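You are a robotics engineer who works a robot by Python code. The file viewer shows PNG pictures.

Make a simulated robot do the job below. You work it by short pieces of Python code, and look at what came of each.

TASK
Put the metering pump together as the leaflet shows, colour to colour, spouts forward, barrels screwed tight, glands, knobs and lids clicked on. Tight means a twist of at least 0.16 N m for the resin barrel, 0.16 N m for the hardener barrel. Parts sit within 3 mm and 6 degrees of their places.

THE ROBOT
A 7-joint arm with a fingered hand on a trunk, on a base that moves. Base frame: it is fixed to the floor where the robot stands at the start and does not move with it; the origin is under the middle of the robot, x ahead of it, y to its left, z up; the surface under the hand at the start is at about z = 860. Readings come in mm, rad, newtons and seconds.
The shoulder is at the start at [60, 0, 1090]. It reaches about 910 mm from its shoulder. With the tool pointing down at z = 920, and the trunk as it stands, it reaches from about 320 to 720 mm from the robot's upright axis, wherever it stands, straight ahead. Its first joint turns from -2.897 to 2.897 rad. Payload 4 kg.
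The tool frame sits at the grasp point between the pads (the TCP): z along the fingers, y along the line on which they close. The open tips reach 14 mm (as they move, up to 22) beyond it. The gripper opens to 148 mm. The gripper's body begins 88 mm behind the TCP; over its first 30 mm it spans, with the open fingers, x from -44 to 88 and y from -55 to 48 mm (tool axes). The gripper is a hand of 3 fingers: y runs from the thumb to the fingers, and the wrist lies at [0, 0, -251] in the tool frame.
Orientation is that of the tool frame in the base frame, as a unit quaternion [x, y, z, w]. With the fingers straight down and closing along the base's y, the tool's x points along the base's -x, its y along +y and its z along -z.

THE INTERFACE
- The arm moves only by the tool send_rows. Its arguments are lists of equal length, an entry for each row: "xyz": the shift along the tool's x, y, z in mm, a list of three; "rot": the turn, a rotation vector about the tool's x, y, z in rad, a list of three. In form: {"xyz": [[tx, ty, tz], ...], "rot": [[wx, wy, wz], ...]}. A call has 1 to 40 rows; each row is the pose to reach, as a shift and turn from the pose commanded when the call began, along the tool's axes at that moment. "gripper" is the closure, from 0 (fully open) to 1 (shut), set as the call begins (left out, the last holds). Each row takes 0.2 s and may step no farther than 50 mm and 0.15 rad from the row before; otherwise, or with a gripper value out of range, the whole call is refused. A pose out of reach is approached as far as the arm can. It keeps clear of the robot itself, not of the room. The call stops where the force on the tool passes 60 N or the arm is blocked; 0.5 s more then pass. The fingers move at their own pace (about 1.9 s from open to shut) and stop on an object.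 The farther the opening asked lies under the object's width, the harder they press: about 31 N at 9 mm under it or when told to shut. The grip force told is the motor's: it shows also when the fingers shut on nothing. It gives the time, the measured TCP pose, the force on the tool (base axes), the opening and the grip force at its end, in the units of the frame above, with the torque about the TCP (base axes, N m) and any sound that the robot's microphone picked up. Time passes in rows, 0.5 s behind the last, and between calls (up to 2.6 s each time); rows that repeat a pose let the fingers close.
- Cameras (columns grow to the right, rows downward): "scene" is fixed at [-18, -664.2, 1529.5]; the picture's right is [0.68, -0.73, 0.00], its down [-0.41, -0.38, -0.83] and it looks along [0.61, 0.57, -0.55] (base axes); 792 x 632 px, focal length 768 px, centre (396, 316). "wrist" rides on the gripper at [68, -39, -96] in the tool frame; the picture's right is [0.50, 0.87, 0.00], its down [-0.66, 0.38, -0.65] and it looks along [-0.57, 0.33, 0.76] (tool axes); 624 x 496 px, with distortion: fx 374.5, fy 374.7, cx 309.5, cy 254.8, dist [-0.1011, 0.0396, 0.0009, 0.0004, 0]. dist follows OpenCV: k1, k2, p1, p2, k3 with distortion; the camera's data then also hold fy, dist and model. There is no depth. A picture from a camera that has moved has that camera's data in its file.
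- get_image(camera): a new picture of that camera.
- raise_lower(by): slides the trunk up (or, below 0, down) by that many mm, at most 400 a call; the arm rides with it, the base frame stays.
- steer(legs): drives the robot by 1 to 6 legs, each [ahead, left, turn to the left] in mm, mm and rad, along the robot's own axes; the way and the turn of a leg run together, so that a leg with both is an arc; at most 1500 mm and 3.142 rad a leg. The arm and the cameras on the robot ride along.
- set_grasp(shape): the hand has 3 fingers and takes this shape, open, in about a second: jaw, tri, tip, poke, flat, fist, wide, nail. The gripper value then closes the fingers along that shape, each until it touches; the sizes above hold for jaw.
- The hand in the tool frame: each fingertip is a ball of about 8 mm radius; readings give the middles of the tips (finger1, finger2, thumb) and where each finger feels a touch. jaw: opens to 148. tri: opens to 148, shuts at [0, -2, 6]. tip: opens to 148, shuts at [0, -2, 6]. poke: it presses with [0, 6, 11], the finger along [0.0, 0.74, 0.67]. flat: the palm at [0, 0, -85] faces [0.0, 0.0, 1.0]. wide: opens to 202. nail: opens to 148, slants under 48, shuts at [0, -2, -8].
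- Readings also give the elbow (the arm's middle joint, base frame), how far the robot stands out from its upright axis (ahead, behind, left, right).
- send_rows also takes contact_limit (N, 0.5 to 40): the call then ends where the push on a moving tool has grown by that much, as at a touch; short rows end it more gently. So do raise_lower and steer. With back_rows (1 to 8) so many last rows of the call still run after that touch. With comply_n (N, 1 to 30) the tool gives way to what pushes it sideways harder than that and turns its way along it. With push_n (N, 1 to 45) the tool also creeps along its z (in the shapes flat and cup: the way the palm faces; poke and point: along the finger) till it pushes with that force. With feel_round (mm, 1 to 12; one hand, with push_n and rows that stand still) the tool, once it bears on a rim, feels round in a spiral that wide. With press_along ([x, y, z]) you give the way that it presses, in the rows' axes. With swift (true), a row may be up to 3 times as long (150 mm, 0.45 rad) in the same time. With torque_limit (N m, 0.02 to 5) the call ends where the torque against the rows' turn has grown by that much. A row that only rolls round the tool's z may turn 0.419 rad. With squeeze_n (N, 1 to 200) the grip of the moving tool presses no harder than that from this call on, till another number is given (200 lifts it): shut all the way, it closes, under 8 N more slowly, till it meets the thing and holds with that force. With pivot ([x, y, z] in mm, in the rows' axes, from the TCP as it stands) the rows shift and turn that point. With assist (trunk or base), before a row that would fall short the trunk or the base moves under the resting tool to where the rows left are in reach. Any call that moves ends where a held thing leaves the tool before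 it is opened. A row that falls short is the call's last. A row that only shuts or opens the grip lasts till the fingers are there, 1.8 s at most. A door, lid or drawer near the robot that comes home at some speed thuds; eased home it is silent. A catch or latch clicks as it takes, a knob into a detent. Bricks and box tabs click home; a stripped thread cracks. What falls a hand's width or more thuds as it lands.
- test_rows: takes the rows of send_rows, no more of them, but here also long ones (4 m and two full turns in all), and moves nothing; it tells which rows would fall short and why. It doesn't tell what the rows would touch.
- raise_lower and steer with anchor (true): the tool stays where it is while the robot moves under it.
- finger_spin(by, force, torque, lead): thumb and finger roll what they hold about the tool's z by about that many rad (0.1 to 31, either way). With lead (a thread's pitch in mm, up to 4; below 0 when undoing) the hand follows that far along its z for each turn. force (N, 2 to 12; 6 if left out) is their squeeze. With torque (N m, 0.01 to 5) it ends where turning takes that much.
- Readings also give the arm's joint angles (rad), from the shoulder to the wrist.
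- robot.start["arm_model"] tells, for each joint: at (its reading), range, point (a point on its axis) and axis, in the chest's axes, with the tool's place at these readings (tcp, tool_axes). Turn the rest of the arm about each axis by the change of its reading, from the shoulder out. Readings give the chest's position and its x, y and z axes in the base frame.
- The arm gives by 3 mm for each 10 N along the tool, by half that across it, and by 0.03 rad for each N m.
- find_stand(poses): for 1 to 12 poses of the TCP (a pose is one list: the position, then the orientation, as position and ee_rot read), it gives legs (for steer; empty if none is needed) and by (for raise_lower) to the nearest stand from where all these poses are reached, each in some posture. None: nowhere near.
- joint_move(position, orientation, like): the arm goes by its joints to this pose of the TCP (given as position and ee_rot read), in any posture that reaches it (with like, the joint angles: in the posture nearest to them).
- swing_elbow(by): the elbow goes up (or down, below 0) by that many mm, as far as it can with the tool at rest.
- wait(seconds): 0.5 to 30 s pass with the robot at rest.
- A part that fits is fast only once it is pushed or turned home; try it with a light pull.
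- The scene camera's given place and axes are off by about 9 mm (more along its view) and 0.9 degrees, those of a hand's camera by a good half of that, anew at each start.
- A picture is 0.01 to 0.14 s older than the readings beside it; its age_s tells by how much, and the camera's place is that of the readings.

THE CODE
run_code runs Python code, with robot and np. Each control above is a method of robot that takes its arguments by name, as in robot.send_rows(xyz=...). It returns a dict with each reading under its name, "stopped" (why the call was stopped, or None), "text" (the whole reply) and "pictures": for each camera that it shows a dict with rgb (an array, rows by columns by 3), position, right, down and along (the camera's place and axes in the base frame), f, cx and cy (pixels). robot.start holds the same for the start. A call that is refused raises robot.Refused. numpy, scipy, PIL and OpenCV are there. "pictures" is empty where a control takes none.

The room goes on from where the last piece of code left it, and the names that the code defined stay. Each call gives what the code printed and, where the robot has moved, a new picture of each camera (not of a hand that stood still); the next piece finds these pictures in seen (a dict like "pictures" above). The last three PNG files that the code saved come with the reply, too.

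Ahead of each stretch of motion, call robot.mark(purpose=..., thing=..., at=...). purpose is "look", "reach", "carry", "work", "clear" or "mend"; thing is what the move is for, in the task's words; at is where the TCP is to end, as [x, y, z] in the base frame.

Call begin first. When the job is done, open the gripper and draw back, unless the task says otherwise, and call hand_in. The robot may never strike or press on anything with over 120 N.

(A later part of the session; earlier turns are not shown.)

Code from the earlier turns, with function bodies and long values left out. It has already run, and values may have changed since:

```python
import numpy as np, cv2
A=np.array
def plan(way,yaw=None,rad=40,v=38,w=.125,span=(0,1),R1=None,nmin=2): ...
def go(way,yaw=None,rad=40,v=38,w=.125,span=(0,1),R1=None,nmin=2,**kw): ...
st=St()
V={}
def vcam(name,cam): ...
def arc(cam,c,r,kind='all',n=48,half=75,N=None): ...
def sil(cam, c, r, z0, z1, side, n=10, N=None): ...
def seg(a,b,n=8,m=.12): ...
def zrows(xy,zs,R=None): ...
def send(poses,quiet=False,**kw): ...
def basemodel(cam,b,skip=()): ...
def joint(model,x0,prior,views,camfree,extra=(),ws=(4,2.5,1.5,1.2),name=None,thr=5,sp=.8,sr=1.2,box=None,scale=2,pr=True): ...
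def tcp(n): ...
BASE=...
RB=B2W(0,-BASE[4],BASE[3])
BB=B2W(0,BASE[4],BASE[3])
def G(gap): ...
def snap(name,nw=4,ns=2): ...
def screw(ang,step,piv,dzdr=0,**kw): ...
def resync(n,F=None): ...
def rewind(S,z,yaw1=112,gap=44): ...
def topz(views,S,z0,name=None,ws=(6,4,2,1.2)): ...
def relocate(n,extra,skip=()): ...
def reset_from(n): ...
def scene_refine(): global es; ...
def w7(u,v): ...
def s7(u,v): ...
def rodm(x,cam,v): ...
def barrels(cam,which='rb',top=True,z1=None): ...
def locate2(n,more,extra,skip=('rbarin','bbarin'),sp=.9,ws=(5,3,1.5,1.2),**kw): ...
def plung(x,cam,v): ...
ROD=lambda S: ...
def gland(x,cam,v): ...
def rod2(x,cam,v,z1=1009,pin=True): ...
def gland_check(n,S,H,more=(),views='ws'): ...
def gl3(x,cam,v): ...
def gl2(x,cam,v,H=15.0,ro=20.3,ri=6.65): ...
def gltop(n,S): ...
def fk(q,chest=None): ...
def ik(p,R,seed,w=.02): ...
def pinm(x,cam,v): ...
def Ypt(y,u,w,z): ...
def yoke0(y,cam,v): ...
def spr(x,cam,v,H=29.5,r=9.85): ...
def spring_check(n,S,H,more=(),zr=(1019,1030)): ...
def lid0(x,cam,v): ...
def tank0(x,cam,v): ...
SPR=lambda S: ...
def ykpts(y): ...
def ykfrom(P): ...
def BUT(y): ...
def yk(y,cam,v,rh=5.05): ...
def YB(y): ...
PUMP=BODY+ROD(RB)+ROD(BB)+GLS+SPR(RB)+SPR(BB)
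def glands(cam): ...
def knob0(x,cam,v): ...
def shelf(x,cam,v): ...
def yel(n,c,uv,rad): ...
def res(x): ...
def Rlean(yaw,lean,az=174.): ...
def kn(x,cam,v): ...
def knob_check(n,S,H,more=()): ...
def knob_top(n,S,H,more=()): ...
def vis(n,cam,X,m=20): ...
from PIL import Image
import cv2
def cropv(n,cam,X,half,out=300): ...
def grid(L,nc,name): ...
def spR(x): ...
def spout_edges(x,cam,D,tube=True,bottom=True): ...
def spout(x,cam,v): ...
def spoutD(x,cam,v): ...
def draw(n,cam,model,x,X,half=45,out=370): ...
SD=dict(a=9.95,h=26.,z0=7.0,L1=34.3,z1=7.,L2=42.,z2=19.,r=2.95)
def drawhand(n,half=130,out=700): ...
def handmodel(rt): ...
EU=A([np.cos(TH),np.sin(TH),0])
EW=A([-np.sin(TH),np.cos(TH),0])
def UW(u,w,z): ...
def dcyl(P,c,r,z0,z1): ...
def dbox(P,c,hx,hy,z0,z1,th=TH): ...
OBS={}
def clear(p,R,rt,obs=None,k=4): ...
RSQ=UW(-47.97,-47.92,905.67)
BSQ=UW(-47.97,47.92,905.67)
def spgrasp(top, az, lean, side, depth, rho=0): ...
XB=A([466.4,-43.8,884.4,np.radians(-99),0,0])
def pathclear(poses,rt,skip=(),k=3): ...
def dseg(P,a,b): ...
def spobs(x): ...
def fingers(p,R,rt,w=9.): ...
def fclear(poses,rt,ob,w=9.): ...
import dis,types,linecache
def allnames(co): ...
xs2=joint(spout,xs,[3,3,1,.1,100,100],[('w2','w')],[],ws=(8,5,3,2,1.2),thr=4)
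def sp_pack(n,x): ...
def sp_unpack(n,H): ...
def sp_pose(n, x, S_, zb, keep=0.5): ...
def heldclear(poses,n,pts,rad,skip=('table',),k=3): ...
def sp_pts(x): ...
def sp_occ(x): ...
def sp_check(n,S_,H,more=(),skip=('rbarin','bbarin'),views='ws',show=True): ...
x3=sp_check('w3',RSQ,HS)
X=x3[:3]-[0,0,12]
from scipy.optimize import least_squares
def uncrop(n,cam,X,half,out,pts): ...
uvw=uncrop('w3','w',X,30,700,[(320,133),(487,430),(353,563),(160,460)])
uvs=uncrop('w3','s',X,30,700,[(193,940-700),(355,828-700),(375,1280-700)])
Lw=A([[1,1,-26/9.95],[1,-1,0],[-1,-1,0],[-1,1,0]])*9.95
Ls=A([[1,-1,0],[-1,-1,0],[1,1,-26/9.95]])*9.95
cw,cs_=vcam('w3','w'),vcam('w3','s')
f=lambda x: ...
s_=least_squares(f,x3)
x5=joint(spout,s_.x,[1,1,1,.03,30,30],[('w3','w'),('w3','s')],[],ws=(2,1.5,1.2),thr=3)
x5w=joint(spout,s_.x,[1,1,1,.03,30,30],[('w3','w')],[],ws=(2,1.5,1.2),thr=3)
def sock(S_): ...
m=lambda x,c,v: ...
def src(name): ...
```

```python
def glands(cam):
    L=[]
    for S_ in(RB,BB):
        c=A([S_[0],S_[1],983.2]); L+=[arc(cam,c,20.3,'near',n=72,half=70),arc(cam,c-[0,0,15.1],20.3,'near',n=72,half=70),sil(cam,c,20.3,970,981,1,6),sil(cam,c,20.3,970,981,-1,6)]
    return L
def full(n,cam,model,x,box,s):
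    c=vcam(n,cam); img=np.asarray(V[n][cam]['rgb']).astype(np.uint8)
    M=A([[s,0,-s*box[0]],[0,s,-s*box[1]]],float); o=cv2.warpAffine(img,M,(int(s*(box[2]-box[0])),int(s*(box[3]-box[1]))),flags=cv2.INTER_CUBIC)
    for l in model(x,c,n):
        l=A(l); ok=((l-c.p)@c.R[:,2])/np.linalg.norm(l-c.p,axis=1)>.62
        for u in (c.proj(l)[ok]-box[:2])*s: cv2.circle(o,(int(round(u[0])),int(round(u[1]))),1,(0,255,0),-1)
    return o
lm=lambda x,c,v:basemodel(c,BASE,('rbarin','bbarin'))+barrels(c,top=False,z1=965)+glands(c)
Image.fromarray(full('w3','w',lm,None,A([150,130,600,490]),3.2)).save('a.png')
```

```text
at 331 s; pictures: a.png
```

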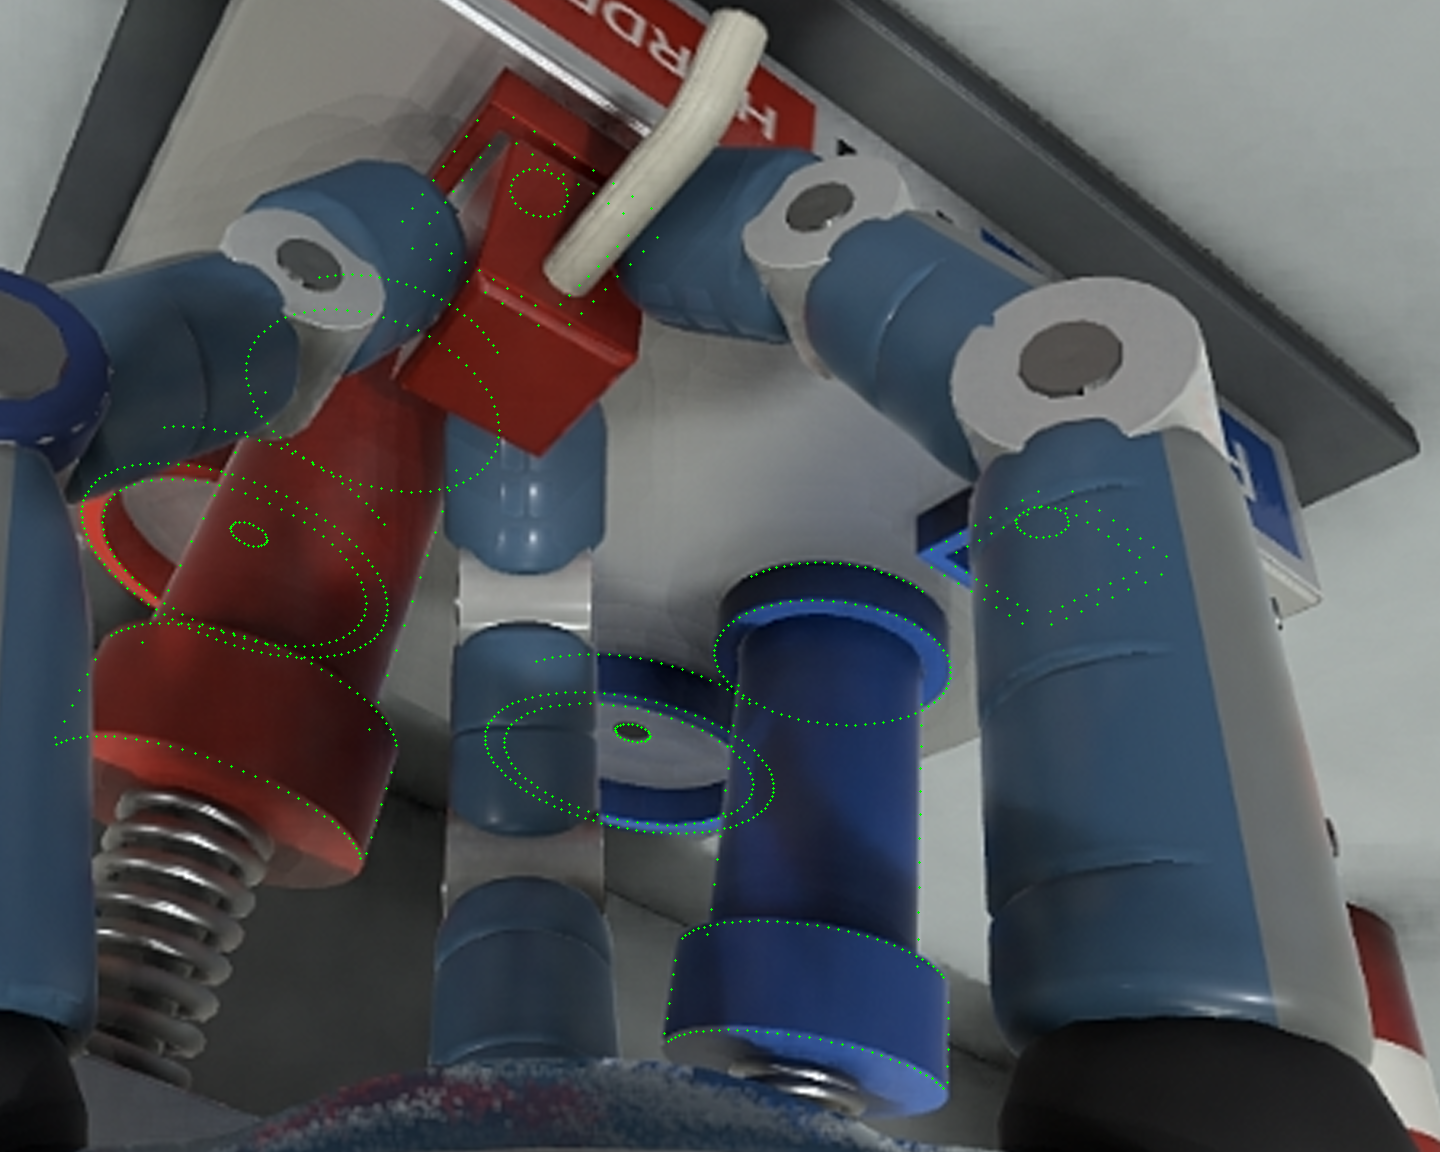

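```python
def sockb(S_,cam):
    L=[]; h=13.58
    q=[A([S_[0],S_[1],905.67])+h*(i*EU+j*EW) for i,j in((1,1),(1,-1),(-1,-1),(-1,1))]
    for i in range(4):
        m=(q[i]+q[(i+1)%4])/2
        if (m-[S_[0],S_[1],905.67])@(cam.p-m)>0: L.append(seg(q[i],q[(i+1)%4],10))
    return L
PUMP2=PUMP[:2]+[(A([*S_[:2],972.]),A([*S_[:2],979.]),15.) for S_ in(RB,BB)]
def loc3(n,occ,skip=('rbarin','bbarin')):
    joint(lambda x,cam,v:basemodel(cam,BASE,skip)+barrels(cam,top=False,z1=962)+glands(cam)+sockb(RSQ,cam)+sockb(BSQ,cam),np.zeros(0),np.zeros(0),[(n,'w')],[n],PUMP2+list(occ),sp=1.2,ws=(4,2.5,1.5,1.2))
H5=sp_pack('w3',x5w)
loc3('w3',sp_occ(x5))
def tipd(n,x):
    p,R=tcp(n); T=A(V[n]['tips'])@R.T+p; Q=(T-x[:3])@spR(x)+[0,0,13]; d=np.abs(Q)-[9.95,9.95,13]
    return np.linalg.norm(np.maximum(d,0),axis=1).round(1),(Q-[0,0,13]).round(1).tolist()
def rep(n,x,S_): print('foot uw',((x[:3]-spR(x)[:,2]*26-[S_[0],S_[1],0])@A([EU,EW,[0,0,1]]).T).round(2),'az %.1f'%(np.degrees(x[3])%360),'tilt',x[4:].round(0),tipd(n,x))
x6=sp_unpack('w3',H5); rep('w3',x6,RSQ)
x6=joint(spout,x6,[2,2,2,.05,50,50],[('w3','w')],[],ws=(2,1.5,1.2,1.2),thr=3); rep('w3',x6,RSQ)
x7=joint(spout,x6,[2,2,2,.05,50,50],[('w3','w'),('w3','s')],[],ws=(2,1.5,1.2,1.2),thr=3); rep('w3',x7,RSQ)
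rep('w2',xs2,RSQ)
grid([draw('w3','w',spout,x6,X,30,700),draw('w3','s',spout,x6,X,30,700)],2,'a.png')
```

```text
joint [] sd [] med 0.15 in 0.92 n 168
   w3 [ 1.27 -0.77 -2.01  1.69 -0.77  0.91] tcp [ 525.05 -226.7   941.19] cmd [ 526.91 -226.73  940.57] read [ 527.7 -228.1  942.2]
foot uw [ -4.24   0.83 917.63] az 175.1 tilt [-68.  39.] (array([7.6, 3.9, 5.5]), [[17.3, -11.7, -11.5], [-13.5, -11.5, -6.0], [-0.3, 15.5, -5.6]])
joint [ 525.48 -229.05  943.57    3.06  -67.12   37.84] sd [0.22 0.07 0.17 0.   7.24 4.12] med 0.13 in 0.93 n 87
foot uw [ -4.27   0.84 917.65] az 175.1 tilt [-67.  38.] (array([7.6, 3.9, 5.5]), [[17.3, -11.7, -11.5], [-13.5, -11.5, -6.0], [-0.3, 15.5, -5.6]])
joint [ 525.23 -229.16  943.93    3.06  -59.51   34.  ] sd [0.18 0.06 0.13 0.   6.2  4.21] med 0.17 in 0.80 n 172
foot uw [ -4.71   0.78 917.99] az 175.3 tilt [-60.  34.] (array([7.3, 4.2, 5.4]), [[17.0, -11.8, -12.1], [-13.8, -11.6, -6.3], [-0.5, 15.3, -5.9]])
foot uw [  87.61 -163.47  859.25] az 60.2 tilt [54. 62.] (array([7.8, 4.4, 4.7]), [[17.2, -12.7, -12.7], [-13.6, -12.3, -6.0], [-0.3, 14.7, -5.9]])
at 331 s; pictures: a.png
```

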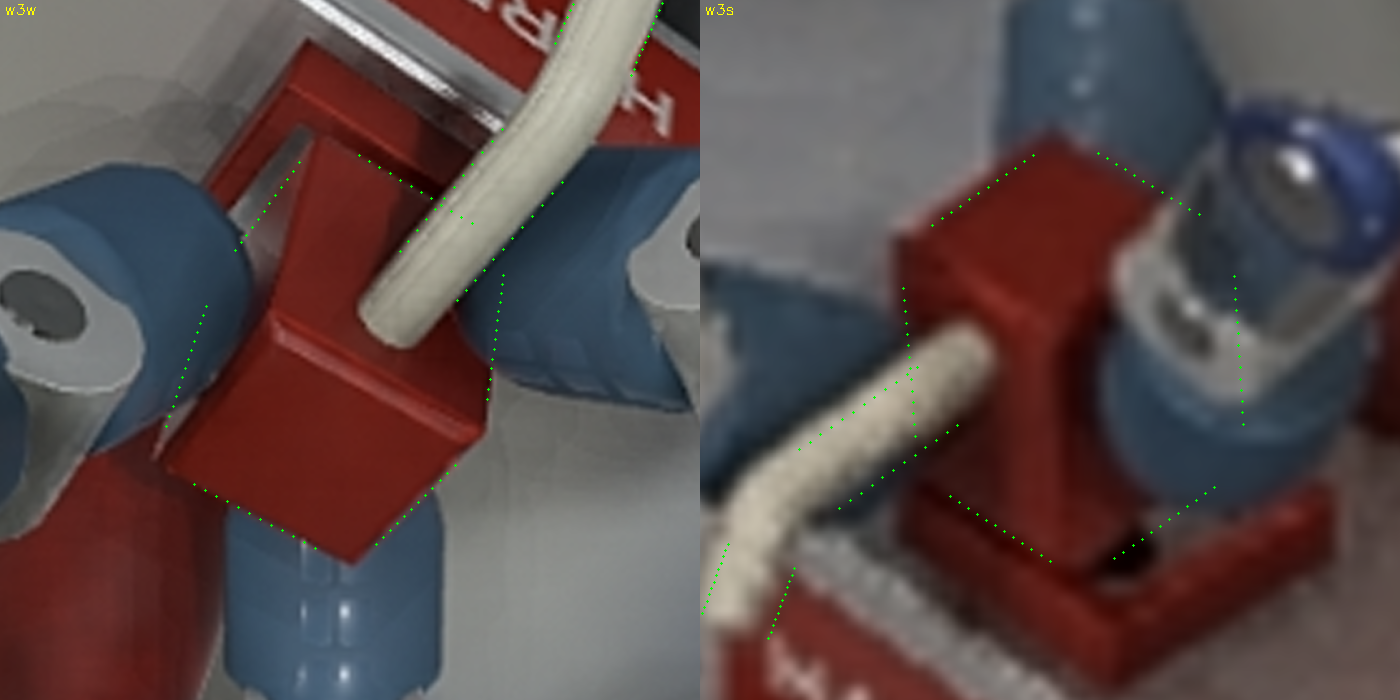

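```python
resync('w3')
x8=(x6+x7)/2; x8[:3]-=EU*.2
p1,R1=sp_pose('w3',x8,RSQ,916.6,0.9); print(p1,st.cp,clear(p1,R1,19.5))
robot.mark(purpose='carry',thing='red spout',at=[float(p1[0]),float(p1[1]),float(p1[2]-9)])
rows=[((st.cp+p1)/2,R1),(p1,R1),(p1-[0,0,.8],R1)]+[(p1-[0,0,d],R1) for d in np.arange(1.8,10,1.1)]
r=send(rows,contact_limit=2.5); print(r['stopped'])
snap('w5')
H8=sp_pack('w3',x8); x=sp_unpack('w5',H8); loc3('w5',sp_occ(x)); x=sp_unpack('w5',H8); rep('w5',x,RSQ)
m=lambda x,c,v:spout_edges(x,c,SD,bottom=False)
x9=joint(m,x,[1,1,1,.05,50,50],[('w5','w'),('w5','s')],[],ws=(3,2,1.5,1.2),thr=3); rep('w5',x9,RSQ)
X=x9[:3]-[0,0,12]; grid([draw('w5','w',spout,x9,X,30,700),draw('w5','s',spout,x9,X,30,700)],2,'a.png')
```

```text
resync by [-1.87  0.03  1.02]
[ 529.85 -228.05  940.  ] [ 525.05 -226.7   941.59] [(0.5, 'rgland', 'f21'), (2.1, 'yoke', 'f22'), (2.4, 'rbarrel', 'f20'), (10.9, 'rknob', 'palm')]
t 333.3 p [ 531.9 -228.4  935.5] yaw -6.6 tilt [-151.5 -186.1] p-cmd [0. 0. 0.] F [-0.2, 0.5, 1.4] T [0.01, 0.03, -0.03] gap 21.1 gf 8.8 STOP: stopped in row 9: the force on the tool changed by as much as was asked; the commanded pose now lies on the row's line, as far along as the tool got
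   > touch: [[11.9, 8.7, 7.0], [-9.3, 8.9, 5.2], [0.3, -10.5, 4.9]]
   > joints allow a turn about the tool's z of: [5.76, -2.269]
   > stopped in row 9: the force on the tool changed by as much as was asked; the commanded pose now lies on the row's line, as far along as the tool got
stopped in row 9: the force on the tool changed by as much as was asked; the commanded pose now lies on the row's line, as far along as the tool got
joint [] sd [] med 0.12 in 0.95 n 172
   w5 [ 0.85 -0.61 -2.33  0.36 -0.24  1.23] tcp [ 530.07 -227.73  934.59] cmd [ 529.85 -228.05  935.5 ] read [ 531.9 -228.4  935.5]
foot uw [  0.2    0.41 911.18] az 173.8 tilt [-57.  31.] (array([7.2, 4.7, 5.5]), [[16.9, -11.8, -11.8], [-14.2, -11.7, -7.3], [-0.6, 15.4, -5.8]])
joint [ 530.39 -230.33  937.19    3.03  -34.74   39.69] sd [ 0.26  0.06  0.17  0.    8.65 12.19] med 0.18 in 0.86 n 134
foot uw [ -0.09  -0.05 911.23] az 173.9 tilt [-35.  40.] (array([7.3, 4.7, 5.2]), [[16.9, -12.1, -12.1], [-14.1, -12.0, -6.9], [-0.4, 15.2, -6.0]])
at 333 s; pictures: scene, wrist, a.png
```

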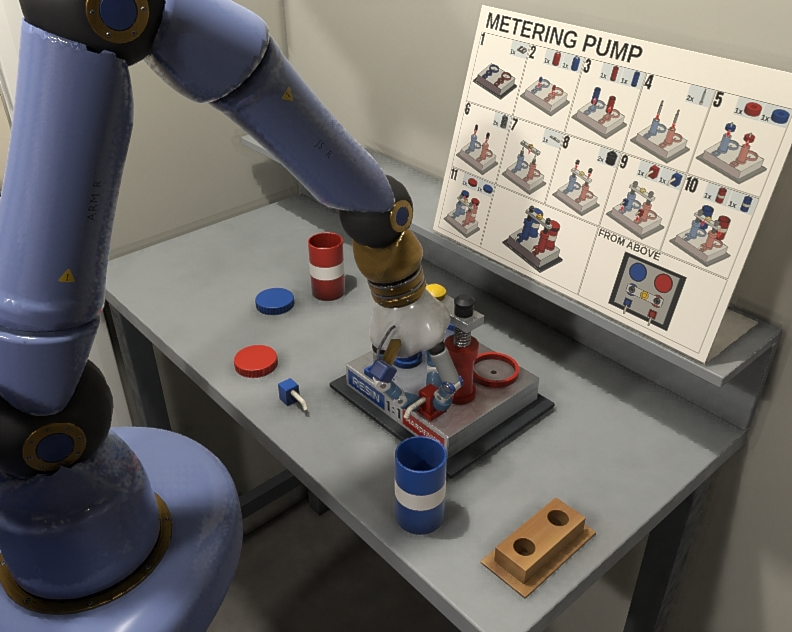

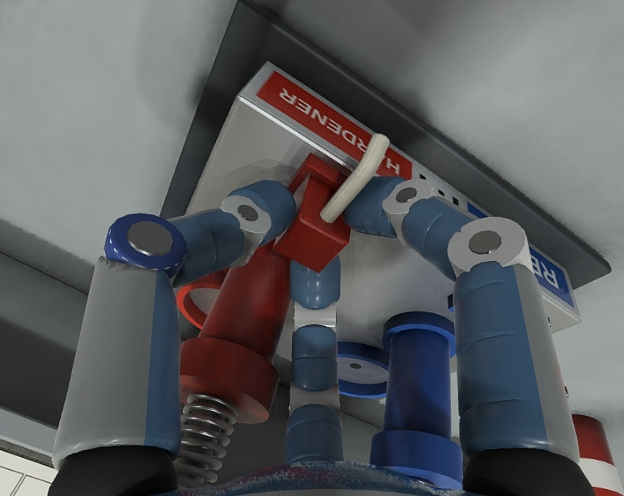

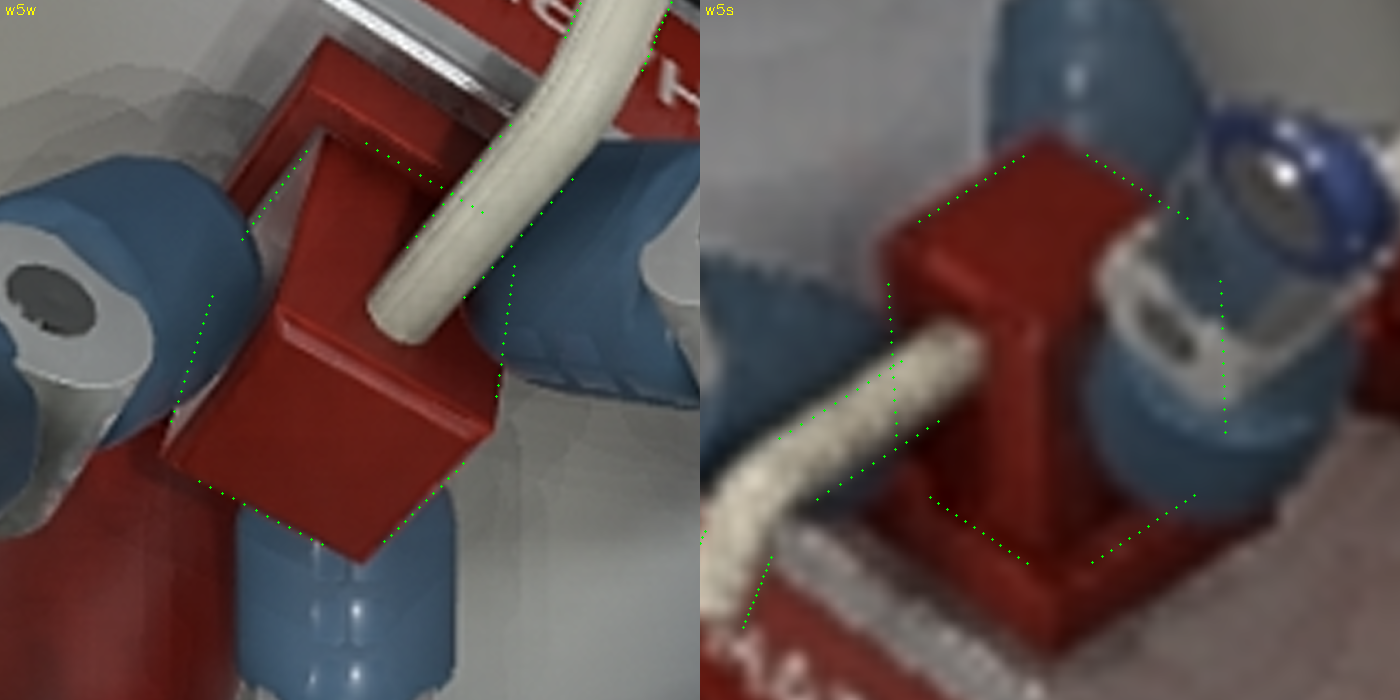

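```python
resync('w5'); print(clear(st.cp+[0,0,.6],st.cR,22.5))
robot.mark(purpose='clear',thing='red spout',at=[float(v) for v in st.cp])
r=send([(st.cp,st.cR)],gripper=G(29))
snap('w6')
x=A([RSQ[0],RSQ[1],931.7,np.radians(174),0,0]); loc3('w6',sp_occ(x))
x10=joint(m,x,[1,1,3,.05,50,50],[('w6','w'),('w6','s')],[],ws=(5,3,2,1.5,1.2),thr=3); rep('w6',x10,RSQ)
X=x10[:3]-[0,0,12]; grid([draw('w6','w',spout,x10,X,30,700),draw('w6','s',spout,x10,X,30,700)],2,'a.png')
```

```text
resync by [ 0.23  0.32 -0.51]
[(1.6, 'rgland', 'f21'), (1.9, 'rbarrel', 'f20'), (3.1, 'yoke', 'f22'), (10.8, 'base', 'f10')]
t 334.4 p [ 531.9 -228.5  935.6] yaw -6.6 tilt [-151.5 -186.1] p-cmd [ 1.83 -0.77  0.61] F [0.4, 0.1, 1.3] T [-0.03, 0.02, 0.0] gap 28.1 gf 0.0  
   > mean force: [0.32, -0.18, 1.32]
   > touch: [[15.9, 12.6, 14.9], -, -]
   > joints allow a turn about the tool's z of: [5.76, -2.269]
joint [] sd [] med 0.11 in 0.93 n 208
   w6 [ 0.89 -0.6  -2.24  0.02 -0.26  0.85] tcp [ 530.17 -227.76  934.67] cmd [ 530.07 -227.73  934.99] read [ 531.9 -228.5  935.6]
joint [ 532.19 -231.05  932.24    3.05   28.77   -7.42] sd [ 0.29  0.06  0.19  0.    8.81 12.77] med 0.15 in 0.93 n 132
foot uw [  0.01   0.46 906.25] az 175.0 tilt [29. -7.] (array([10. ,  8.2,  8.9]), [[19.5, -13.1, -8.8], [-17.5, -13.1, -0.8], [2.6, 18.9, 0.3]])
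at 334 s; pictures: scene, wrist, a.png
```

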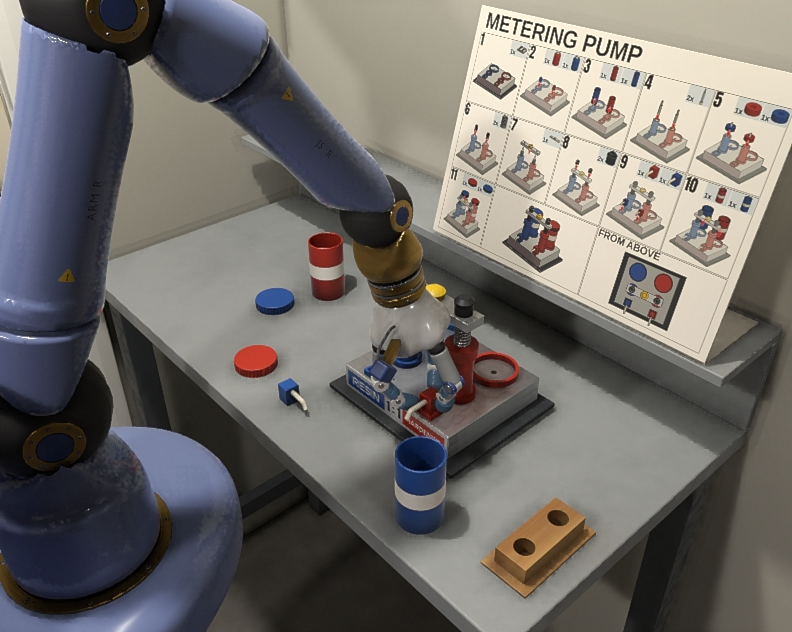

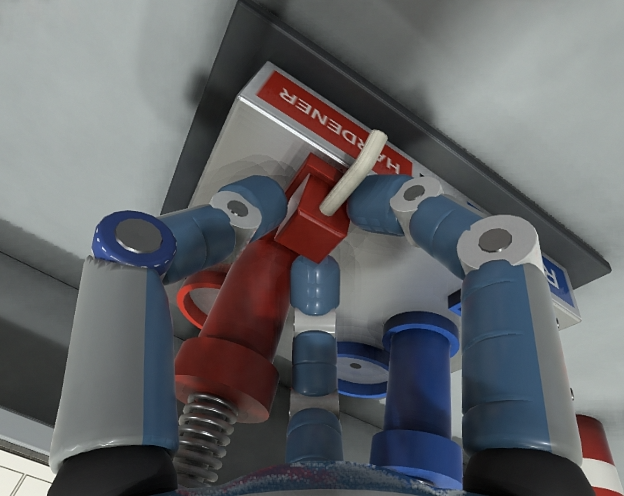

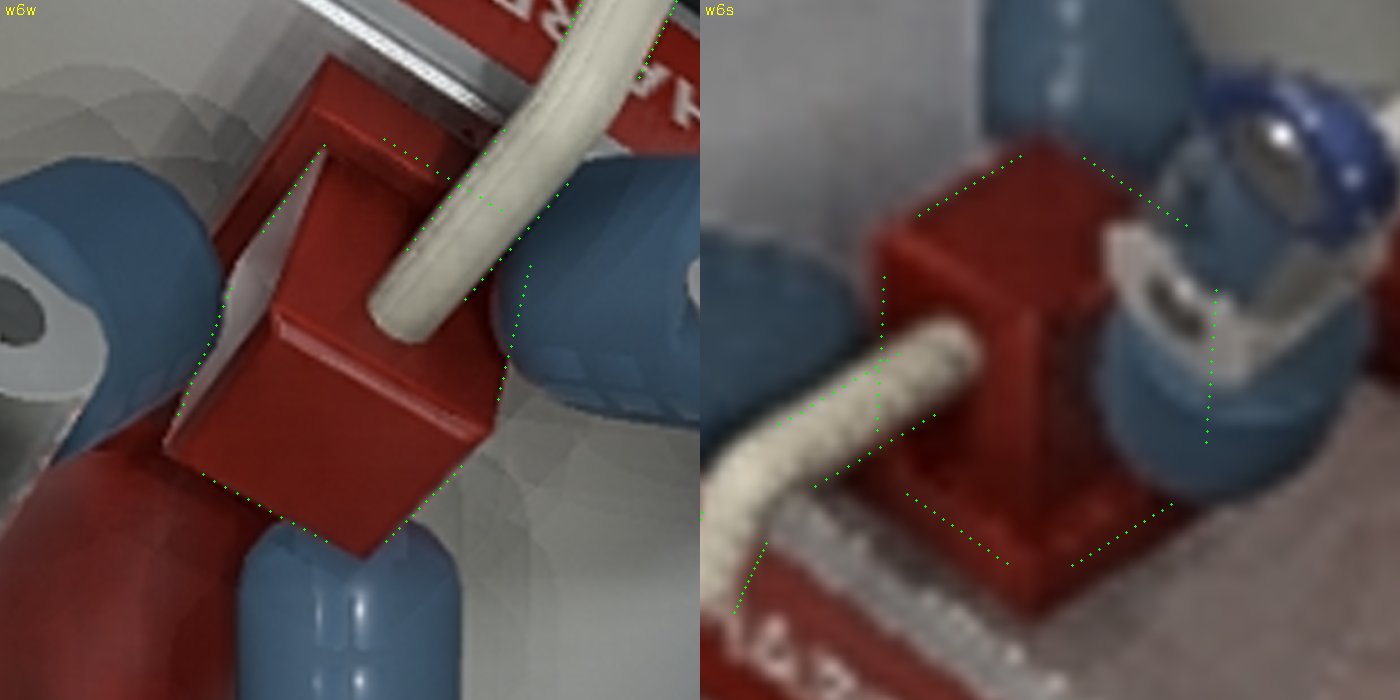

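```python
XRS=x10.copy(); XRS[4:]=0; XRS[:3]=[RSQ[0],RSQ[1],931.8]
for k,f in spobs(XRS).items(): OBS['rsp'+k]=f
GP=dict(lean=14,side=8,depth=5.7,rho=1)
pg,Rg=spgrasp(XB[:3],-99,**GP); pre=pg+[0,0,30]; print(pg,clear(pg,Rg,26))
p0=st.cp.copy(); R0=st.cR.copy()
out=[p0+(-.22*EU+.2*EW+[0,0,1])*d for d in(2,5,9,13)]+[p0+(-6*EU+5*EW+[0,0,19]),p0+(-12*EU+9*EW+[0,0,25])]
for q in out: print((q-p0).round(1),clear(q,R0,22.3,{k:v for k,v in OBS.items() if not k.startswith('rsp')},k=2),fclear([(q,R0)],22.3,spobs(XRS),w=6.5))
```

```text
[462.98 -45.04 883.32] [(4.2, 'table', 'f10'), (19.6, 'base', 'th1'), (70.7, 'bgland', 'cam'), (72.8, 'rsptube', 'cam')]
[-0.4  0.4  2. ] [(1.7, 'rgland', 'f21'), (2.5, 'rbarrel', 'f20')] {('f1', 'cube'): 4.0, ('f1', 'tube'): 4.8, ('f2', 'cube'): 3.1, ('th', 'cube'): 2.9}
[-1.   1.1  5. ] [(2.0, 'rgland', 'f21'), (2.1, 'yoke', 'f22')] {('f1', 'cube'): 4.8, ('f1', 'tube'): 6.1, ('f2', 'cube'): 4.0, ('th', 'cube'): 3.8}
[-1.8  2.   9. ] [(1.2, 'yoke', 'f22'), (2.4, 'rgland', 'f21')] {('f1', 'cube'): 6.1, ('f1', 'tube'): 8.4, ('f2', 'cube'): 6.4, ('th', 'cube'): 6.0}
[-2.6  2.9 13. ] [(0.1, 'yoke', 'f22'), (3.2, 'rgland', 'f21')] {('f1', 'cube'): 8.2, ('f2', 'cube'): 9.5, ('th', 'cube'): 9.0}
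[-5.4  5.6 19. ] [(0.3, 'yoke', 'f22'), (6.1, 'rgland', 'f20')] {}
[-11.   10.2  25. ] [(2.9, 'yoke', 'f21'), (12.4, 'rgland', 'f20')] {}
at 334 s; pictures: none, as the robot has not moved
```

```python
out=[p0+u*EU+w*EW+[0,0,z] for u,w,z in((-.6,.4,2),(-1.6,1,5),(-3.2,1.8,9),(-6,2.6,13.5),(-11.5,3.5,19),(-20,5,26))]
print(pathclear([(q,R0) for q in out],22.3,skip=('rspcube','rsptube')),fclear([(q,R0) for q in out],22.3,spobs(XRS),w=6.5))
cp_=st.cp.copy(); st.cp=out[-1]
way=[[485,-205,985],[465,-100,985],[pre[0],pre[1],950],pre]
P=plan(way,R1=Rg,span=(0.05,0.85),rad=35); st.cp=cp_
print(len(P),pathclear(P,26,k=4)); print([np.round(p,0).tolist() for p,_ in P])
allp=[(q,R0) for q in out]+P
print(send(allp,test=True)['text'][:300])
```

```text
[(1.8, 'rgland', 'f21', 0), (2.3, 'yoke', 'f22', 2), (2.6, 'rbarrel', 'f20', 0)] {('f1', 'cube'): 4.1, ('f1', 'tube'): 4.8, ('f2', 'cube'): 2.9, ('th', 'cube'): 2.9}
19 [(8.4, 'yoke', 'f21', 0), (16.4, 'rgland', 'f20', 0), (20.7, 'rbarrel', 'f20', 0), (22.2, 'rspcube', 'f20', 0)]
[[509.0, -220.0, 963.0], [504.0, -216.0, 967.0], [497.0, -210.0, 974.0], [489.0, -199.0, 980.0], [483.0, -186.0, 984.0], [479.0, -172.0, 985.0], [476.0, -158.0, 985.0], [473.0, -144.0, 985.0], [471.0, -129.0, 985.0], [468.0, -115.0, 984.0], [466.0, -101.0, 980.0], [465.0, -87.0, 975.0], [464.0, -74.0, 969.0], [464.0, -62.0, 960.0], [463.0, -53.0, 948.0], [463.0, -47.0, 935.0], [463.0, -45.0, 923.0], [463.0, -45.0, 916.0], [463.0, -45.0, 913.0]]
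every row is in reach
fingertips at the last pose, as now bent (base frame): [[453.0, -61.0, 902.0], [458.0, -25.0, 910.0], [487.0, -48.0, 911.0]]
every row is in reach
fingertips at the last pose, as now bent (base frame): [[453.0, -61.0, 902.0], [458.0, -25.0, 910.0], [487.0, -48.0, 911.0]]
at 334 s; pictures: scene, wrist
```

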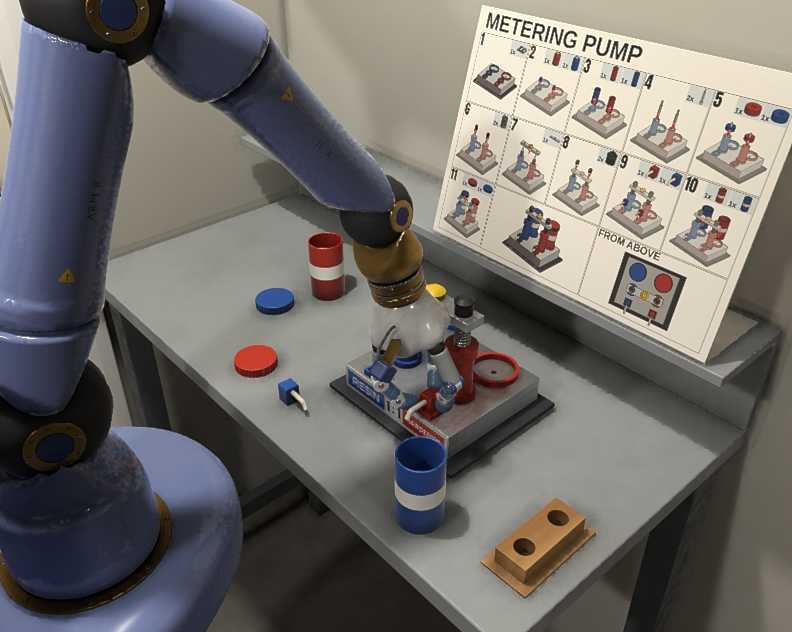

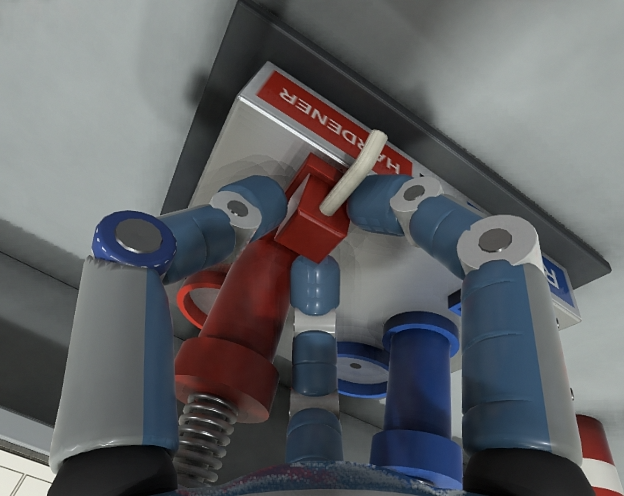

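```python
robot.mark(purpose='clear',thing='red spout',at=[float(v) for v in out[-1]])
r=send([(q,R0) for q in out],contact_limit=6); print(r['stopped'])
if not r['stopped']:
    robot.mark(purpose='reach',thing='blue spout',at=[float(v) for v in pg])
    r=go(way,R1=Rg,span=(0.05,0.85),rad=35,gripper=G(36))
    snap('x1')
    xs=joint(spout,XB,[4,4,0.5,.1,0,0],[('x1','w')],[],ws=(8,5,3,2,1.2),thr=4); print(np.degrees(xs[3]))
    grid([draw('x1','w',spout,xs,xs[:3]-[0,0,10],45,600),draw('x1','s',spout,XRS,XRS[:3]-[0,0,10],45,600)],2,'a.png')
```

```text
t 336.5 p [ 512.6 -221.8  959.7] yaw -6.6 tilt [-151.5 -186.1] p-cmd [ 1.89 -1.14 -1.29] F [-0.2, -0.5, -0.1] T [-0.02, 0.0, 0.02] gap 28.2 gf 0.1  
   > joints allow a turn about the tool's z of: [5.76, -1.571]
None
t 341.9 p [466.1 -45.9 912.7] yaw 80.8 tilt [ 216.5 -174.1] p-cmd [ 3.12 -0.86 -0.62] F [-0.4, -0.2, -0.4] T [0.0, 0.02, 0.01] gap 35.2 gf 0.0  
   > joints allow a turn about the tool's z of: [6.283, -1.222]
joint [466.35 -40.75 884.07  -1.74] sd [0.03 0.18 0.22 0.  ] med 0.12 in 0.89 n 103
-99.44716205554309
at 342 s; pictures: scene, wrist, a.png
```

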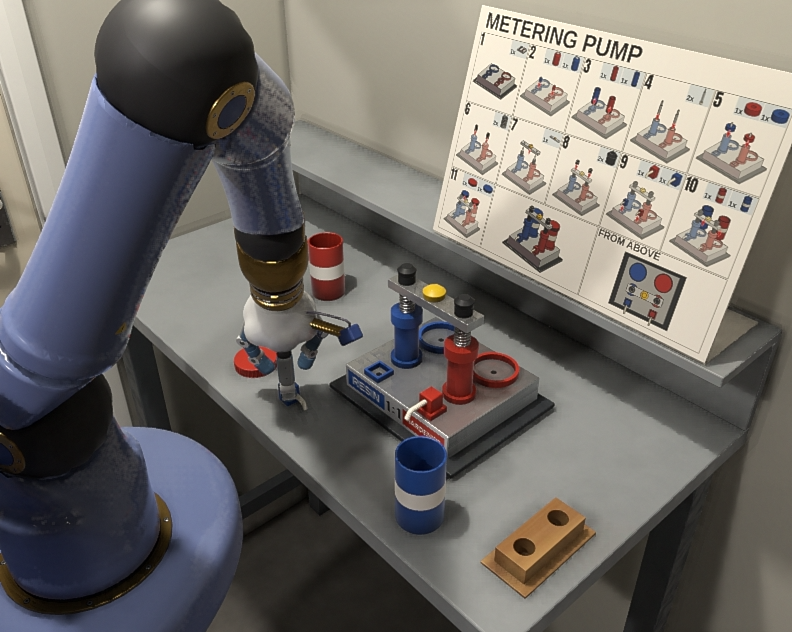

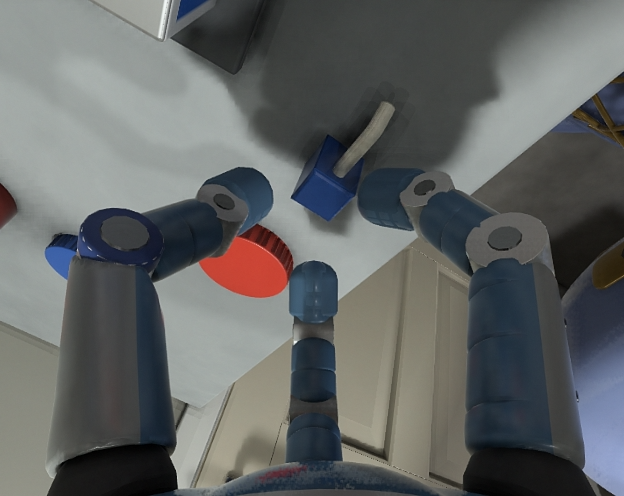

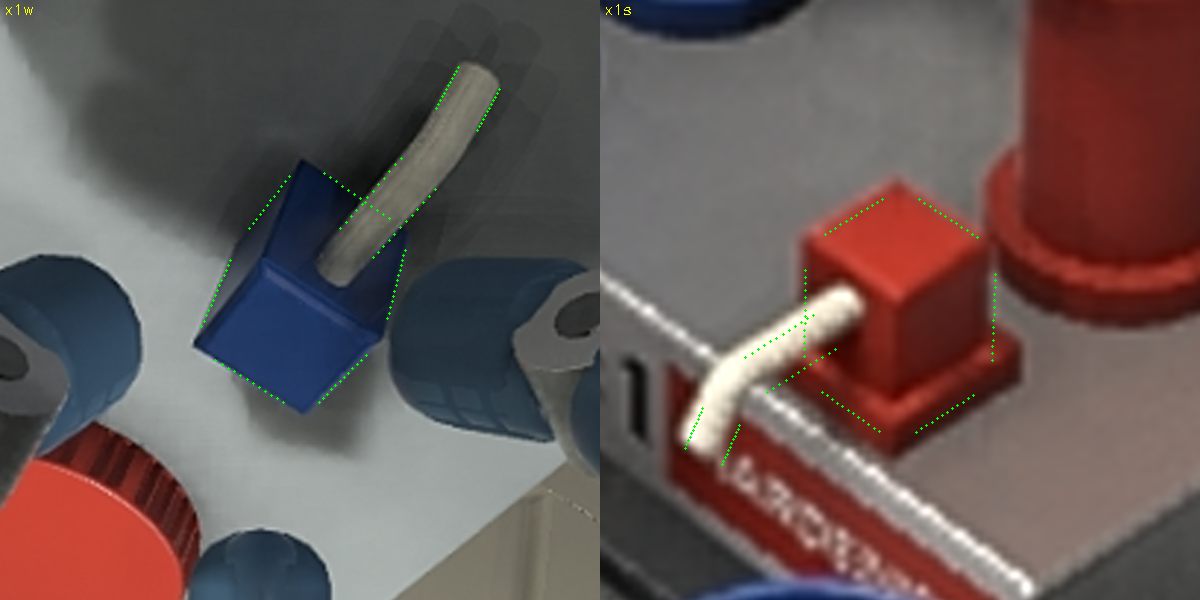

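```python
GP['depth']=5.5
pg,Rg=spgrasp([xs[0],xs[1],884.3],np.degrees(xs[3]),**GP); print(pg)
robot.mark(purpose='reach',thing='blue spout',at=[float(v) for v in pg])
r=send(zrows(pg[:2],[pg[2]+d for d in(22,15,9,4.5,1.5,0)],Rg),contact_limit=4)
print(r['stopped'])
if not r['stopped']:
    r=send([(st.cp,st.cR)]*3,gripper=1,squeeze_n=9)
snap('x2')
xs2=joint(spout,xs,[3,3,1,.1,100,100],[('x2','w')],[],ws=(8,5,3,2,1.2),thr=4); rep('x2',xs2,xs)
grid([draw('x2','w',spout,xs2,xs2[:3]-[0,0,10],45,600),draw('x2','s',spout,xs2,xs2[:3]-[0,0,10],45,600)],2,'a.png')
```

```text
[462.91 -41.96 883.42]
t 343.6 p [464.4 -42.2 884.8] yaw 80.4 tilt [ 217.2 -176.2] p-cmd [ 1.49 -0.24  1.38] F [-0.4, -0.5, -0.5] T [-0.01, 0.02, 0.01] gap 35.2 gf 0.0  
   > joints allow a turn about the tool's z of: [6.283, -1.222]
None
t 344.9 p [465.9 -43.2 882.2] yaw 80.4 tilt [ 214.2 -178.8] p-cmd [ 2.99 -1.24 -1.22] F [-0.4, 0.1, 0.4] T [0.02, 0.0, 0.01] gap 20.7 gf 8.9  
   > mean force: [0.02, -0.07, 0.45]
   > touch: [[9.6, 7.2, 7.4], [-10.8, 8.7, 4.9], [-0.2, -10.2, 5.3]]
   > joints allow a turn about the tool's z of: [6.283, -1.222]
joint [464.97 -40.34 885.81  -1.77 -34.3  -49.49] sd [0.07 0.2  0.16 0.   5.65 7.  ] med 0.10 in 0.99 n 73
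foot uw [ -0.66   1.63 859.85] az 258.5 tilt [-34. -49.] (array([6. , 4.4, 4.6]), [[15.9, -9.4, -12.4], [-14.3, -10.7, -5.5], [0.6, 14.5, -4.6]])
at 345 s; pictures: scene, wrist, a.png
```

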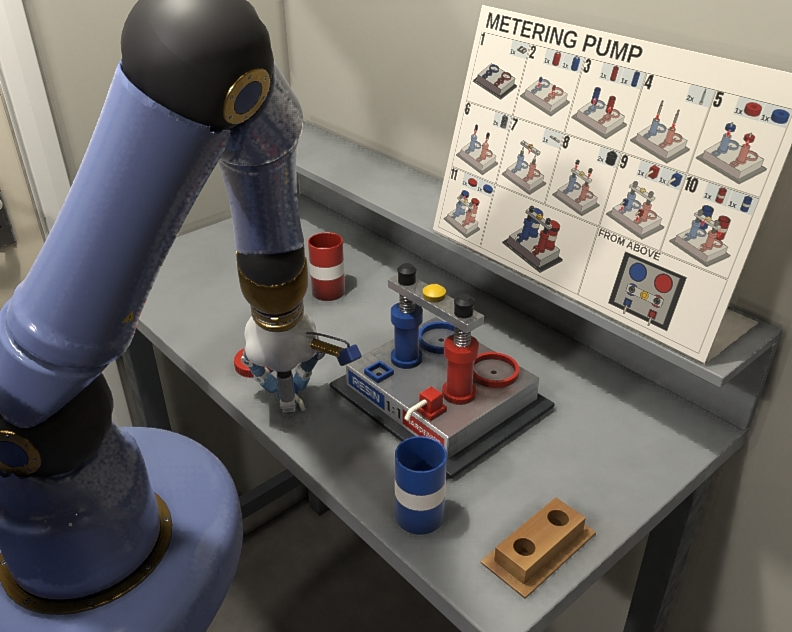

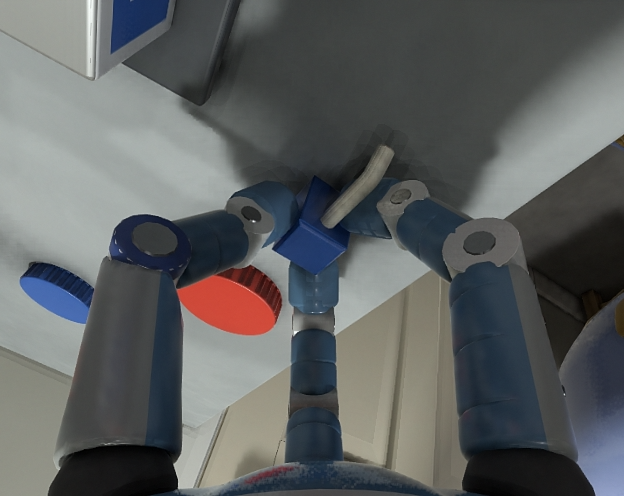

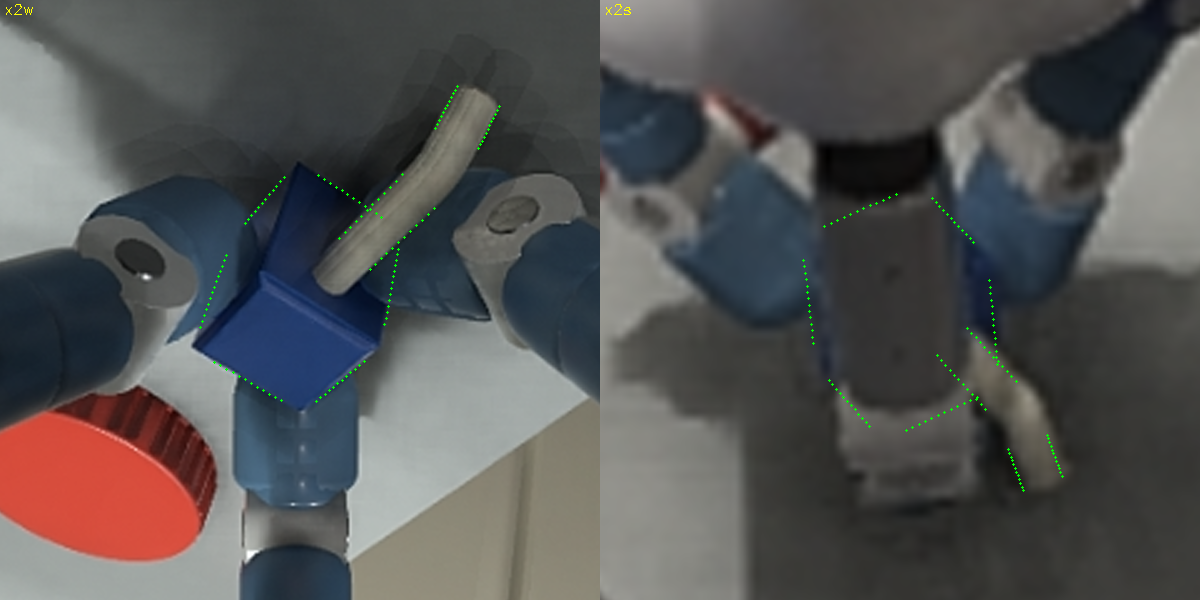

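```python
HS=sp_pack('x2',xs2)
ph,Rh=sp_pose('x2',xs2,BSQ,917.5,0.8); print(ph,Rh[:,2],clear(ph,Rh,18.5),clear(ph-[0,0,7],Rh,22))
hov=ph-EU*3
way=[[st.cp[0],st.cp[1],950],[490,-112,968],hov]
P=plan(way,R1=Rh,span=(0.1,0.8),rad=30); print(len(P),pathclear(P,18.5,k=6),heldclear(P,'x2',sp_pts(xs2),3))
print([np.round(p,0).tolist() for p,_ in P])
print(go(way,R1=Rh,span=(0.1,0.8),rad=30,test=True)['text'][:100])
```

```text
[ 538.51 -133.48  940.71] [ 0.22 -0.15 -0.96] [(3.2, 'bgland', 'f21'), (5.0, 'bbarrel', 'f20'), (10.2, 'yoke', 'f22'), (15.2, 'bknob', 'palm')] [(4.1, 'bbarrel', 'f20'), (4.2, 'bgland', 'f21'), (8.5, 'base', 'f10'), (12.5, 'yoke', 'f22')]
20 [(5.2, 'bgland', 'f21', 19), (7.4, 'bbarrel', 'f20', 19), (8.2, 'table', 'f10', 0), (12.5, 'yoke', 'f22', 19), (16.5, 'base', 'f10', 19), (17.7, 'bspring', 'f21', 19)] [(11.0, 'base', 19), (22.0, 'bbarrel', 19), (50.2, 'bgland', 18)]
[[463.0, -42.0, 885.0], [463.0, -42.0, 891.0], [463.0, -42.0, 900.0], [463.0, -42.0, 911.0], [463.0, -42.0, 922.0], [464.0, -44.0, 933.0], [465.0, -48.0, 943.0], [468.0, -55.0, 951.0], [472.0, -64.0, 955.0], [475.0, -74.0, 958.0], [479.0, -84.0, 961.0], [484.0, -94.0, 963.0], [490.0, -103.0, 963.0], [497.0, -111.0, 962.0], [505.0, -118.0, 959.0], [514.0, -123.0, 954.0], [522.0, -127.0, 949.0], [530.0, -130.0, 944.0], [534.0, -132.0, 942.0], [536.0, -133.0, 941.0]]
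every row is in reach
fingertips at the last pose, as now bent (base frame): [[526.0, -125.0, 930.0], [555.0, -126.0, 938.0], [538.0, -150.0, 938.0]]
every row is in reach
fingertips at the last pose, as now bent (base frame): [[526.0, -125.0, 930.0]
at 345 s; pictures: scene, wrist
```

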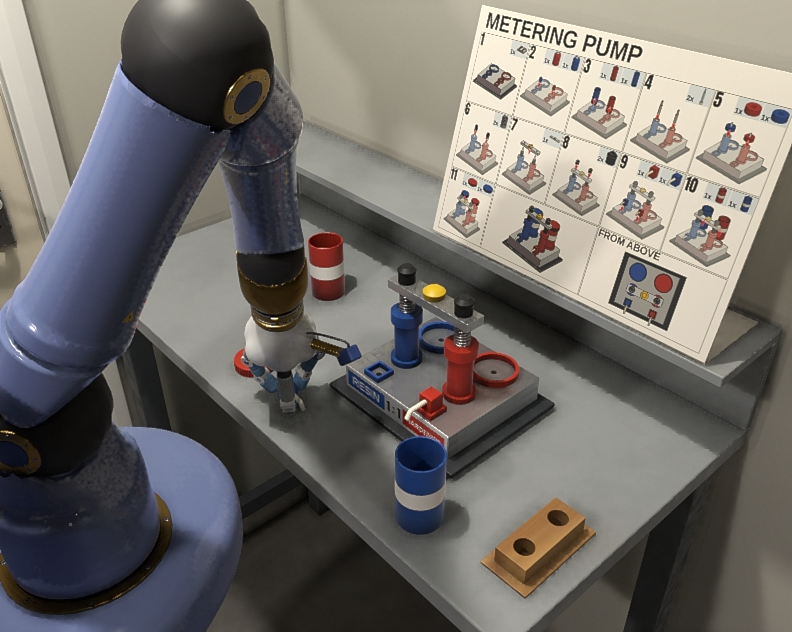

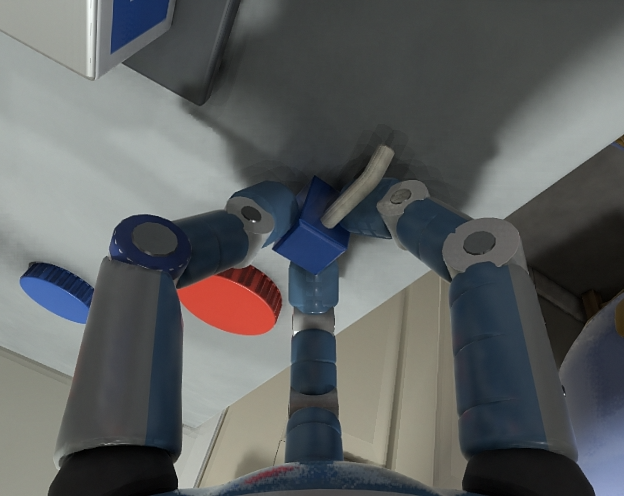

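```python
robot.mark(purpose='carry',thing='blue spout',at=[float(ph[0]),float(ph[1]),float(ph[2]-7)])
r=go(way,R1=Rh,span=(0.1,0.8),rad=30)
snap('x3'); n='x3'
x=sp_unpack(n,HS); loc3(n,sp_occ(x)+sp_occ(XRS),skip=('rbarin','bbarin','rsqin')); x=sp_unpack(n,HS); rep(n,x,BSQ)
x6=joint(spout,x,[2,2,2,.05,50,50],[(n,'w')],[],ws=(4,2.5,1.5,1.2),thr=3); rep(n,x6,BSQ)
x7=joint(spout,x6,[2,2,2,.05,50,50],[(n,'w'),(n,'s')],[],ws=(2,1.5,1.2,1.2),thr=3); rep(n,x7,BSQ)
mm=lambda x,c,v:spout(x,c,v)+sock(BSQ)
X=x6[:3]-[0,0,14]; grid([draw(n,'w',mm,x6,X,30,700),draw(n,'s',mm,x6,X,30,700)],2,'a.png')
Image.fromarray(full(n,'w',lm,None,A([20,30,600,490]),2.4)).save('b.png')
```

```text
t 349.4 p [ 538.6 -133.4  939.3] yaw -3.8 tilt [-151.8 -219.7] p-cmd [ 3.08 -0.23 -1.41] F [0.1, 0.0, -0.2] T [0.01, -0.01, 0.0] gap 19.6 gf 9.2  
   > touch: [[9.6, 8.9, 5.8], [-10.5, 10.6, 4.1], [-0.5, -8.7, 5.6]]
   > joints allow a turn about the tool's z of: [5.585, -1.571]
joint [] sd [] med 0.16 in 0.89 n 270
   x3 [ 0.39 -1.7  -2.22 -1.76  1.05 -0.73] tcp [ 535.95 -132.85  939.75] cmd [ 535.52 -133.17  940.71] read [ 538.6 -133.4  939.3]
foot uw [ -2.63   0.34 916.54] az 174.2 tilt [-41.  25.] (array([6.6, 4.7, 4. ]), [[16.5, -9.6, -10.6], [-14.0, -12.3, -5.5], [0.6, 14.0, -6.1]])
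joint [ 538.87 -133.75  941.91    3.06  -42.9    10.32] sd [0.23 0.09 0.18 0.   8.58 4.37] med 0.14 in 0.90 n 79
foot uw [ -1.65   1.82 915.93] az 175.1 tilt [-43.  10.] (array([7.4, 3.4, 5.2]), [[17.3, -8.6, -10.1], [-13.2, -11.0, -5.0], [1.8, 15.2, -5.2]])
joint [ 538.59 -133.89  942.25    3.06  -32.98    5.11] sd [0.2  0.07 0.13 0.   6.97 3.86] med 0.17 in 0.82 n 154
foot uw [ -2.18   1.76 916.26] az 175.3 tilt [-33.   5.] (array([7. , 3.7, 5.1]), [[16.9, -8.8, -10.7], [-13.5, -11.1, -5.3], [1.5, 15.0, -5.5]])
at 349 s; pictures: scene, wrist, a.png, b.png
```

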